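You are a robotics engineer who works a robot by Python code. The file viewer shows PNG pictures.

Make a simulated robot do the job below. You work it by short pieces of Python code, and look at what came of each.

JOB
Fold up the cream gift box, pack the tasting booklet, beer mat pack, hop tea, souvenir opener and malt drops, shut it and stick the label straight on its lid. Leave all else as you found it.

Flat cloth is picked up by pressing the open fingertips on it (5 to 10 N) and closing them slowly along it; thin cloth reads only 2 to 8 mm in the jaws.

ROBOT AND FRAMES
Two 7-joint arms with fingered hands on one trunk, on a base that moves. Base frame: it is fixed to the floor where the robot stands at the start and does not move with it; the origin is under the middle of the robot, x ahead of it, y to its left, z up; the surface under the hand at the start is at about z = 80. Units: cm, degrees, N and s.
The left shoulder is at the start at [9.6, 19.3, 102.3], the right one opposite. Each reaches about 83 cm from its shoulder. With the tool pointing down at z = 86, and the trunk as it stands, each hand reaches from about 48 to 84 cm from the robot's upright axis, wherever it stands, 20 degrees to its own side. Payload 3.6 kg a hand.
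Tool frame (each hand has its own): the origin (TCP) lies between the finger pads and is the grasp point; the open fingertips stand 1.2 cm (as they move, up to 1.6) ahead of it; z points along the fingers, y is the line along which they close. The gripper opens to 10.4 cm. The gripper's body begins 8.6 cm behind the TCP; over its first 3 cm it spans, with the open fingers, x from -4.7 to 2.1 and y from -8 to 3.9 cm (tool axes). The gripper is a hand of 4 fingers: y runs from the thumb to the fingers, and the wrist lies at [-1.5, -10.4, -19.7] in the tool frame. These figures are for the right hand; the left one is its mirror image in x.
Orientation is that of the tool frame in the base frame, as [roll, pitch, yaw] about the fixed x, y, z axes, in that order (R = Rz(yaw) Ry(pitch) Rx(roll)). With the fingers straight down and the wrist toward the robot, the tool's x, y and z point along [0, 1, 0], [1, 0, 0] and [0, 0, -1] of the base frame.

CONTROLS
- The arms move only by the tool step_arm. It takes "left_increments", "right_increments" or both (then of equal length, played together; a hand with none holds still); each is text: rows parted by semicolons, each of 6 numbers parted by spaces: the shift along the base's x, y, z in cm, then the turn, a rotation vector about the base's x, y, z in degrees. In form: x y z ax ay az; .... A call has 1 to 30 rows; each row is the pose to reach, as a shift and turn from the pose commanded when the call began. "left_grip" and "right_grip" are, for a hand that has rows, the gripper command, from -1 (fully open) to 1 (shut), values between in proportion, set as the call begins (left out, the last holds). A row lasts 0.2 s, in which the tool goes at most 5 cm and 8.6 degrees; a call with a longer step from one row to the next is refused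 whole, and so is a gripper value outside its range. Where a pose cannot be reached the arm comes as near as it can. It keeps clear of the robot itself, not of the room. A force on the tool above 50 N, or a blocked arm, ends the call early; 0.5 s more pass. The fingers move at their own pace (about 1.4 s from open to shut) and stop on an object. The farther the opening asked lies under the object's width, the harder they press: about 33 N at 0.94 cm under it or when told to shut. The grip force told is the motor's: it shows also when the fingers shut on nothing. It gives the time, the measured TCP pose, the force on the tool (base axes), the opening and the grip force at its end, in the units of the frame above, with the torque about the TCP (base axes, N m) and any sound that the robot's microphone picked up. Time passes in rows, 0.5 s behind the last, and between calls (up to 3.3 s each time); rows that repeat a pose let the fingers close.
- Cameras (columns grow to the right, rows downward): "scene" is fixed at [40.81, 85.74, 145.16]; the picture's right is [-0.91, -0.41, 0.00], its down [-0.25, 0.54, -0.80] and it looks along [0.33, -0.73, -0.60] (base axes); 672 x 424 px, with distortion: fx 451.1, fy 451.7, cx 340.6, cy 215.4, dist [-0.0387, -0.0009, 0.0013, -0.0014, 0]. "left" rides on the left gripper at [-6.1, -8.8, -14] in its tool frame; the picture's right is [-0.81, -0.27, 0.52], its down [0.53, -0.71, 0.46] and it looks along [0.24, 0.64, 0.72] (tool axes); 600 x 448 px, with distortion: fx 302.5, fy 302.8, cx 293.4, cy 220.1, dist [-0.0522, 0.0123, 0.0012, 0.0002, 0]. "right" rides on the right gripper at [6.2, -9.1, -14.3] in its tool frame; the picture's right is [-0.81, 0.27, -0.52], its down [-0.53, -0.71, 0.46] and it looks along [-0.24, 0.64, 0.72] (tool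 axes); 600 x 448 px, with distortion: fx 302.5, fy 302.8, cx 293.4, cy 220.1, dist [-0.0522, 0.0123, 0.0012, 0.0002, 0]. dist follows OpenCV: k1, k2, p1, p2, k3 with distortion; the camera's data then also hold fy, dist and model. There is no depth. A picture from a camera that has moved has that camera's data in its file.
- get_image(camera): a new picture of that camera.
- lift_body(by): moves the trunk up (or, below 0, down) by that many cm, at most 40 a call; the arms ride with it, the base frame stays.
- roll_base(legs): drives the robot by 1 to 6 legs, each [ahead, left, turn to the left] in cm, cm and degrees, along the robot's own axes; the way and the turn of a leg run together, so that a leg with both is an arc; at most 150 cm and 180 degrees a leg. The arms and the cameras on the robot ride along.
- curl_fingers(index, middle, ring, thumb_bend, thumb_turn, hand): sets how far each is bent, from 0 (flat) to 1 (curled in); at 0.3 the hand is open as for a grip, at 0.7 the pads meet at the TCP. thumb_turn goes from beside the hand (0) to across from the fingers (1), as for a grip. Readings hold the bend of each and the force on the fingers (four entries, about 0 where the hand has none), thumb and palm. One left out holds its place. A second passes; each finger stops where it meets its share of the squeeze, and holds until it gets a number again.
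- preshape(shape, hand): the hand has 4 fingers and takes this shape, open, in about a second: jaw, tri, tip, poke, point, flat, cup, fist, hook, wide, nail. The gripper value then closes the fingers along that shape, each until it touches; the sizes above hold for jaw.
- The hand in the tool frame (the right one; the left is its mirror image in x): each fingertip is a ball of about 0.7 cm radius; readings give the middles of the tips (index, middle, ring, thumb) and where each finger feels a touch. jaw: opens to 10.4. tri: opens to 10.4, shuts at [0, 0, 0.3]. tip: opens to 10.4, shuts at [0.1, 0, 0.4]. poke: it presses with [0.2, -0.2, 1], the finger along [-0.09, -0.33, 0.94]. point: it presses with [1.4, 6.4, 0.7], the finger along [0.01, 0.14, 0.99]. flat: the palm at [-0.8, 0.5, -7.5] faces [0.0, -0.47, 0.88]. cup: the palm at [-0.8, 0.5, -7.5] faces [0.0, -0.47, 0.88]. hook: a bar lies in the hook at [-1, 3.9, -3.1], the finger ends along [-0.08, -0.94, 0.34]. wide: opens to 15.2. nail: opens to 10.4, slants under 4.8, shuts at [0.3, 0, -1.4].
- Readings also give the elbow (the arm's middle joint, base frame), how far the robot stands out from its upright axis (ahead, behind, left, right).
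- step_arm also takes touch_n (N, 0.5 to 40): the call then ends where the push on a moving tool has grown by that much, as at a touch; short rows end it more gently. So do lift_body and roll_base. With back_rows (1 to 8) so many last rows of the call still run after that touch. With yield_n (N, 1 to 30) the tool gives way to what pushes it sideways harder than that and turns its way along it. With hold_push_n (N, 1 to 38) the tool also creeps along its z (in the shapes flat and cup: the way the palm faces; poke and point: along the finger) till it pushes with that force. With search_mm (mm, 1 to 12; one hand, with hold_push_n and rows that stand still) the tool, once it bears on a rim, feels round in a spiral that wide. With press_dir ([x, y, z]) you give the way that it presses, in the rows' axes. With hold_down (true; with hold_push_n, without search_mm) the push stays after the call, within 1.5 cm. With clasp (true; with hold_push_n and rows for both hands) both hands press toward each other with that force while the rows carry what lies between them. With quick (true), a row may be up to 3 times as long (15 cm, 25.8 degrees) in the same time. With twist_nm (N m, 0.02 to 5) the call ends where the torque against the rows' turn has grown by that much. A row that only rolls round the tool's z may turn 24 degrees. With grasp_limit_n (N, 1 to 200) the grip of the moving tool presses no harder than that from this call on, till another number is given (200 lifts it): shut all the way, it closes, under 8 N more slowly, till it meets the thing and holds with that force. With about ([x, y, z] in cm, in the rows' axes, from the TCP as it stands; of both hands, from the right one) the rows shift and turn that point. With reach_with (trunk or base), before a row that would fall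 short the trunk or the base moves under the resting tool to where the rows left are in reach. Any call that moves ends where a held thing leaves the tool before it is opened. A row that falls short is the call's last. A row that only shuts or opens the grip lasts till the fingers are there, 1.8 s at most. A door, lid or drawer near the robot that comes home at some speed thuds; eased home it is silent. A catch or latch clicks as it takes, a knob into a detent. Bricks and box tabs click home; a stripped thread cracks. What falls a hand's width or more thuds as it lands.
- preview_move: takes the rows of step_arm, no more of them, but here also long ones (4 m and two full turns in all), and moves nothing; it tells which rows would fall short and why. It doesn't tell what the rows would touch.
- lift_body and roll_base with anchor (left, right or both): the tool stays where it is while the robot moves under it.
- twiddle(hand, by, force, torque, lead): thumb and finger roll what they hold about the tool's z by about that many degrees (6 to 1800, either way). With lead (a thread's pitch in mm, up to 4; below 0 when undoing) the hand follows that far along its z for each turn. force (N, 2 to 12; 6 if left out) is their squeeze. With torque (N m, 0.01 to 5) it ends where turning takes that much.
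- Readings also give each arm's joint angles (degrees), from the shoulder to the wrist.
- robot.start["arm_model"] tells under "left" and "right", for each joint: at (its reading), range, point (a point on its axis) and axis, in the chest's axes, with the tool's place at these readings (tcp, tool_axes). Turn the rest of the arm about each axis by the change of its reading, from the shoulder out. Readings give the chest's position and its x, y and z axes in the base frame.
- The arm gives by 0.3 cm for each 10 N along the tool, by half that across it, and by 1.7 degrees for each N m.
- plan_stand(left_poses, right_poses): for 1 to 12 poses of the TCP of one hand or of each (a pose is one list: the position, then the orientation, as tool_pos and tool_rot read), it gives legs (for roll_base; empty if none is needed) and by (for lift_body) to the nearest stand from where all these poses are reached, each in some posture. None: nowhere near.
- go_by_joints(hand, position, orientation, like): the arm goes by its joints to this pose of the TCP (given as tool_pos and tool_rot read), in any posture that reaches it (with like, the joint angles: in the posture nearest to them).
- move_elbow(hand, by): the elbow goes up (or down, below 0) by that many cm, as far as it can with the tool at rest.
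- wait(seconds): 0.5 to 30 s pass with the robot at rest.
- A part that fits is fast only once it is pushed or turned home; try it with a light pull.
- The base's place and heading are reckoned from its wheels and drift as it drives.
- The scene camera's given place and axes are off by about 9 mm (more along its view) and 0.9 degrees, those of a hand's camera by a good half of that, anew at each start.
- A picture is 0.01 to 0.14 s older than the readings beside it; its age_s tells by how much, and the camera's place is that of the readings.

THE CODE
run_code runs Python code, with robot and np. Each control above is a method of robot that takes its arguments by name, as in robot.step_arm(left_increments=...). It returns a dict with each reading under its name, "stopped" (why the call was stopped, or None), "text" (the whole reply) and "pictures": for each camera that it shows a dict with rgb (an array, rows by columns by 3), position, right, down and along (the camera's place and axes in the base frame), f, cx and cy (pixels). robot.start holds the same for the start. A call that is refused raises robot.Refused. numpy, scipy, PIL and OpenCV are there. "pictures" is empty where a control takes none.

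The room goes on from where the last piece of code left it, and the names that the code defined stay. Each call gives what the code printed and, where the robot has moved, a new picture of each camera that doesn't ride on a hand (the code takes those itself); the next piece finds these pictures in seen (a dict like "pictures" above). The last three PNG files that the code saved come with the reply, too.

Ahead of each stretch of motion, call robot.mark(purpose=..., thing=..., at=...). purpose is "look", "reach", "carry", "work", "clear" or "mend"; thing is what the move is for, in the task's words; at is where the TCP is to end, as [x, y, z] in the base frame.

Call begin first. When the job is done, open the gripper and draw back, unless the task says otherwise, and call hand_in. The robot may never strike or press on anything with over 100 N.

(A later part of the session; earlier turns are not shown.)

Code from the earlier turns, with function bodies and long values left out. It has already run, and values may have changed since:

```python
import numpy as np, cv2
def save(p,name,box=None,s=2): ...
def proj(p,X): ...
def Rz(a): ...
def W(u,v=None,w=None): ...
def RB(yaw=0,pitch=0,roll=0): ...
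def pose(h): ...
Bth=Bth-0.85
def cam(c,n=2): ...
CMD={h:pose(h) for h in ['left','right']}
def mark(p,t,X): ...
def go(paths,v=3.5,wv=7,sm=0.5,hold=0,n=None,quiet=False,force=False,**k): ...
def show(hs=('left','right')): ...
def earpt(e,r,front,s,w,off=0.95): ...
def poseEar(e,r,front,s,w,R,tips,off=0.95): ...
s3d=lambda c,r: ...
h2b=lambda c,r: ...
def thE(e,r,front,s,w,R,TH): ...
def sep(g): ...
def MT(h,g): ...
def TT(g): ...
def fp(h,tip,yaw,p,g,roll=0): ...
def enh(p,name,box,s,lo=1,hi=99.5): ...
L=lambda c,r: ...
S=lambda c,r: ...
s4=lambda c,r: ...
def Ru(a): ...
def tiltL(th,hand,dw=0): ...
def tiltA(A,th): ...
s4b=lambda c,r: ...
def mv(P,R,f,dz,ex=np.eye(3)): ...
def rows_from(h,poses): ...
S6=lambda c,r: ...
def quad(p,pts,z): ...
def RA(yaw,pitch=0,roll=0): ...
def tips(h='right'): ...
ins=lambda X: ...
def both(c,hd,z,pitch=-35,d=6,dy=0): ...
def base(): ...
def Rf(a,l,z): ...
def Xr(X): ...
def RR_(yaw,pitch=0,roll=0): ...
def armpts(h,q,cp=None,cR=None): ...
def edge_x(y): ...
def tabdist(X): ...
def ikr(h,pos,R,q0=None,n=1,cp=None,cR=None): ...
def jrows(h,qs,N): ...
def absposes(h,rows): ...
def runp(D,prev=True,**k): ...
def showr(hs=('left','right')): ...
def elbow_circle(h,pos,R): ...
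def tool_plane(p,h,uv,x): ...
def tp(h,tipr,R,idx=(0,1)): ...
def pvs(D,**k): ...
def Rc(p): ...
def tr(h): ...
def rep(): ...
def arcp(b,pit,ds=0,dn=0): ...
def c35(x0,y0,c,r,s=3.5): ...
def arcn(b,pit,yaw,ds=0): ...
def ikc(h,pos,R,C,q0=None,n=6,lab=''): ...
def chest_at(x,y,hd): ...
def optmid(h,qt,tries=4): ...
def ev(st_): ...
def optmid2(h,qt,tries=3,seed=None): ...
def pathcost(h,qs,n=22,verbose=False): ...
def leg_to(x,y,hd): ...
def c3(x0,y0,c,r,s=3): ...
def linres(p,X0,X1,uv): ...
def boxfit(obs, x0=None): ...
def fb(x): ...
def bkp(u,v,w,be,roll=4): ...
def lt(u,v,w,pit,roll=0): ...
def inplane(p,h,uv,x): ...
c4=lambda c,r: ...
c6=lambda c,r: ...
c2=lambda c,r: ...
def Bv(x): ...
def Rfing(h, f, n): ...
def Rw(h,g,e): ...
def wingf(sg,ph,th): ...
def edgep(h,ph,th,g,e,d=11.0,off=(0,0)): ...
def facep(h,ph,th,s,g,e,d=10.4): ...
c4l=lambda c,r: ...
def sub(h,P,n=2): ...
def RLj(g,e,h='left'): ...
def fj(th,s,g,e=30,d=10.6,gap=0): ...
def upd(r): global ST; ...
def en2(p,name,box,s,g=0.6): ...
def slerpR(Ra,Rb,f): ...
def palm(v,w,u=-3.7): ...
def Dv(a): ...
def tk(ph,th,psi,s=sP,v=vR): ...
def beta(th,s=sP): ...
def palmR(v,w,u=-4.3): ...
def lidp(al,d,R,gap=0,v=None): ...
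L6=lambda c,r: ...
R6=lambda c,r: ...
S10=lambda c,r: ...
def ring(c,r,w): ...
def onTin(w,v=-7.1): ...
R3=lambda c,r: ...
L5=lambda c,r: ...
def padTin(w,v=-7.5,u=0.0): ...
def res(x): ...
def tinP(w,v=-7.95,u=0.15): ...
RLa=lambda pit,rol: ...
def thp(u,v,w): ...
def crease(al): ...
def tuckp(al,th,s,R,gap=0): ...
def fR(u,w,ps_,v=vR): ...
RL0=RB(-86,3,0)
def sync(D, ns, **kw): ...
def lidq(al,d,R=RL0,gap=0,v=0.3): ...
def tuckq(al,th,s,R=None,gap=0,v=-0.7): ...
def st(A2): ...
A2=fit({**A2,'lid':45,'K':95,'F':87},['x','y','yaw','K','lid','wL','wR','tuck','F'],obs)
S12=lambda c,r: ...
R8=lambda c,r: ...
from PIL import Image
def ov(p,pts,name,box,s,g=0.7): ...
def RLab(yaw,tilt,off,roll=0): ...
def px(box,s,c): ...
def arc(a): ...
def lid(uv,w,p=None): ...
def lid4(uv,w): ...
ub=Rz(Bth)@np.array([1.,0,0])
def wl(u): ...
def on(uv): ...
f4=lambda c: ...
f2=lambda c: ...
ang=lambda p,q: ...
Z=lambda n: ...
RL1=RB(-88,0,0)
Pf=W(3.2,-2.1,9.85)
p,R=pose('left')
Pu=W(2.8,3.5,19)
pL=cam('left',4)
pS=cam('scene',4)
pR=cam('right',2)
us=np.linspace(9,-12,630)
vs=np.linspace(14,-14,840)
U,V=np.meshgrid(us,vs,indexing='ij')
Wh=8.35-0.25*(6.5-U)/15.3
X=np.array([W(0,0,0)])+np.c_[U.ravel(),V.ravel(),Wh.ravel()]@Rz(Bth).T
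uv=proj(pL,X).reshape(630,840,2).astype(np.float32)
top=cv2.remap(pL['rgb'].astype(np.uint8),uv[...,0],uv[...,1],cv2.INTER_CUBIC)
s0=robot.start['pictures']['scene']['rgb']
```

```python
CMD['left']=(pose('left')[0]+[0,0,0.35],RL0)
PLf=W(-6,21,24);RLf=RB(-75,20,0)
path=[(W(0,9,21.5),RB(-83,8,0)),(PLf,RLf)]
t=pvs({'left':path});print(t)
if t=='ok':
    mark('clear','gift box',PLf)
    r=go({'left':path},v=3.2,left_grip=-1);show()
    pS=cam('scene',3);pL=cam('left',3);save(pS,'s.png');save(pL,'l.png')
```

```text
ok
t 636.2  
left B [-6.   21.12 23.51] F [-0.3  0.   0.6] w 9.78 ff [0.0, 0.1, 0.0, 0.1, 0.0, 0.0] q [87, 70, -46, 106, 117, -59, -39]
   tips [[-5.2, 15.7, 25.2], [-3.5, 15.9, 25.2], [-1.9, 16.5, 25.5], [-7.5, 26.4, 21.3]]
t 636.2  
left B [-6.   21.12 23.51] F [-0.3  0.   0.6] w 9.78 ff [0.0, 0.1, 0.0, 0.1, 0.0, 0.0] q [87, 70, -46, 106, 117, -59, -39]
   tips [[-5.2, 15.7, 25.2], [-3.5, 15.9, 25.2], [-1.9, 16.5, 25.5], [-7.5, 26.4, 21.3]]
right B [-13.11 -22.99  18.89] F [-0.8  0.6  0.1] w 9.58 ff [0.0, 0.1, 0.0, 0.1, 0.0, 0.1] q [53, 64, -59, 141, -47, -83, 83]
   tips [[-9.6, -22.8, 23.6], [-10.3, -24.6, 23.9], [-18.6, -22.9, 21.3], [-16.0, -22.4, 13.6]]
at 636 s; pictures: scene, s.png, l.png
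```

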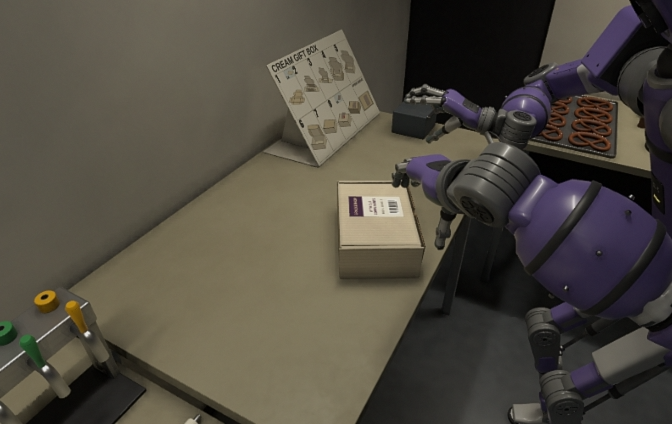

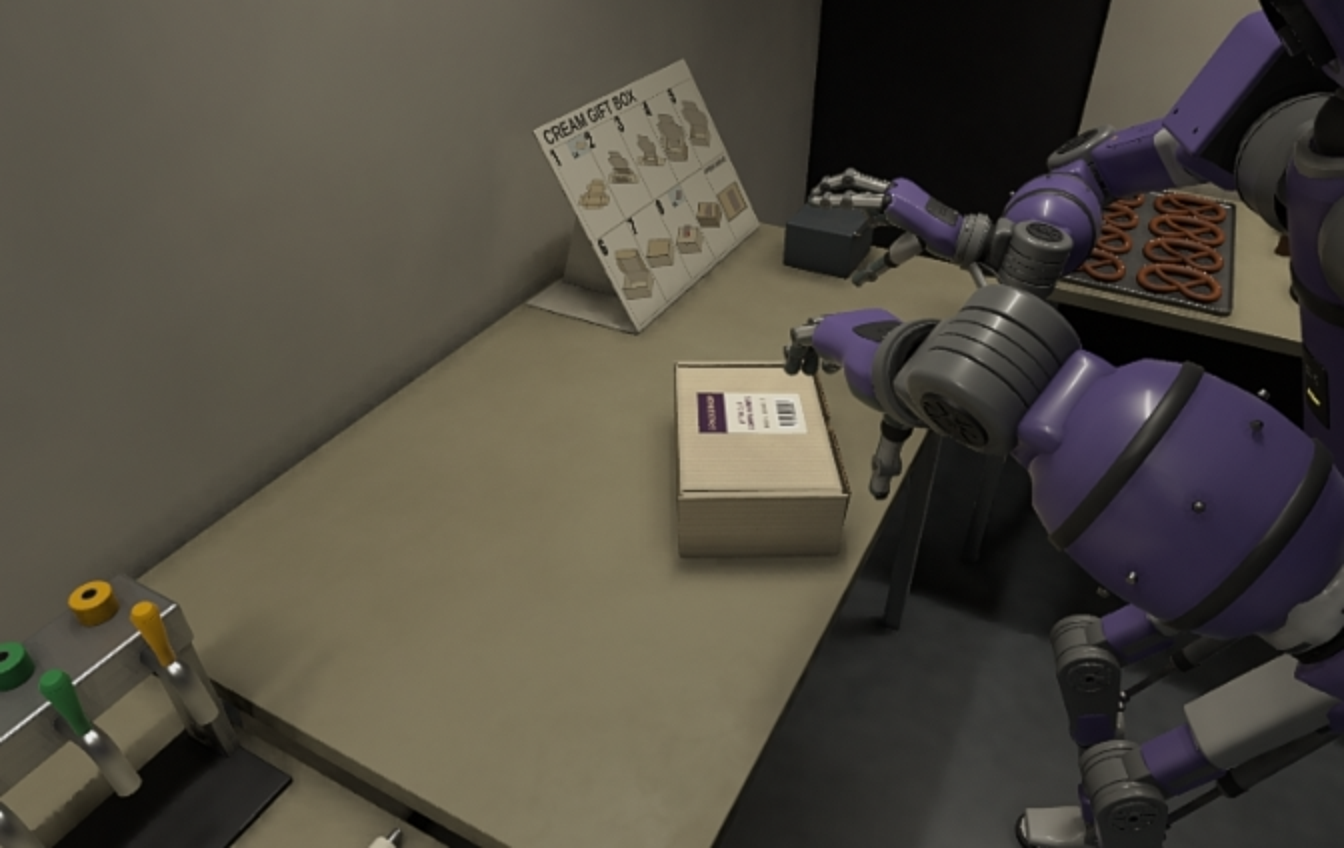

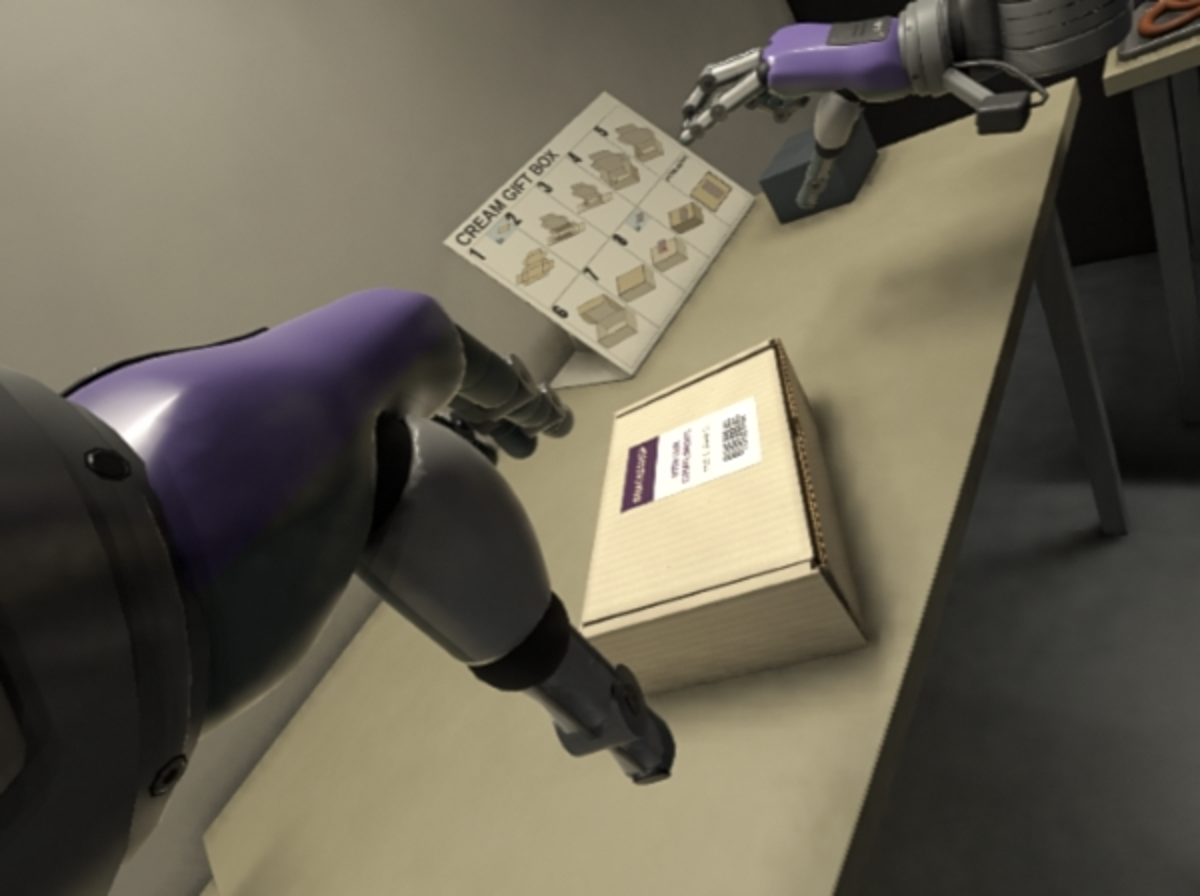

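Request:
hand_in()

```text
Handed in.
```

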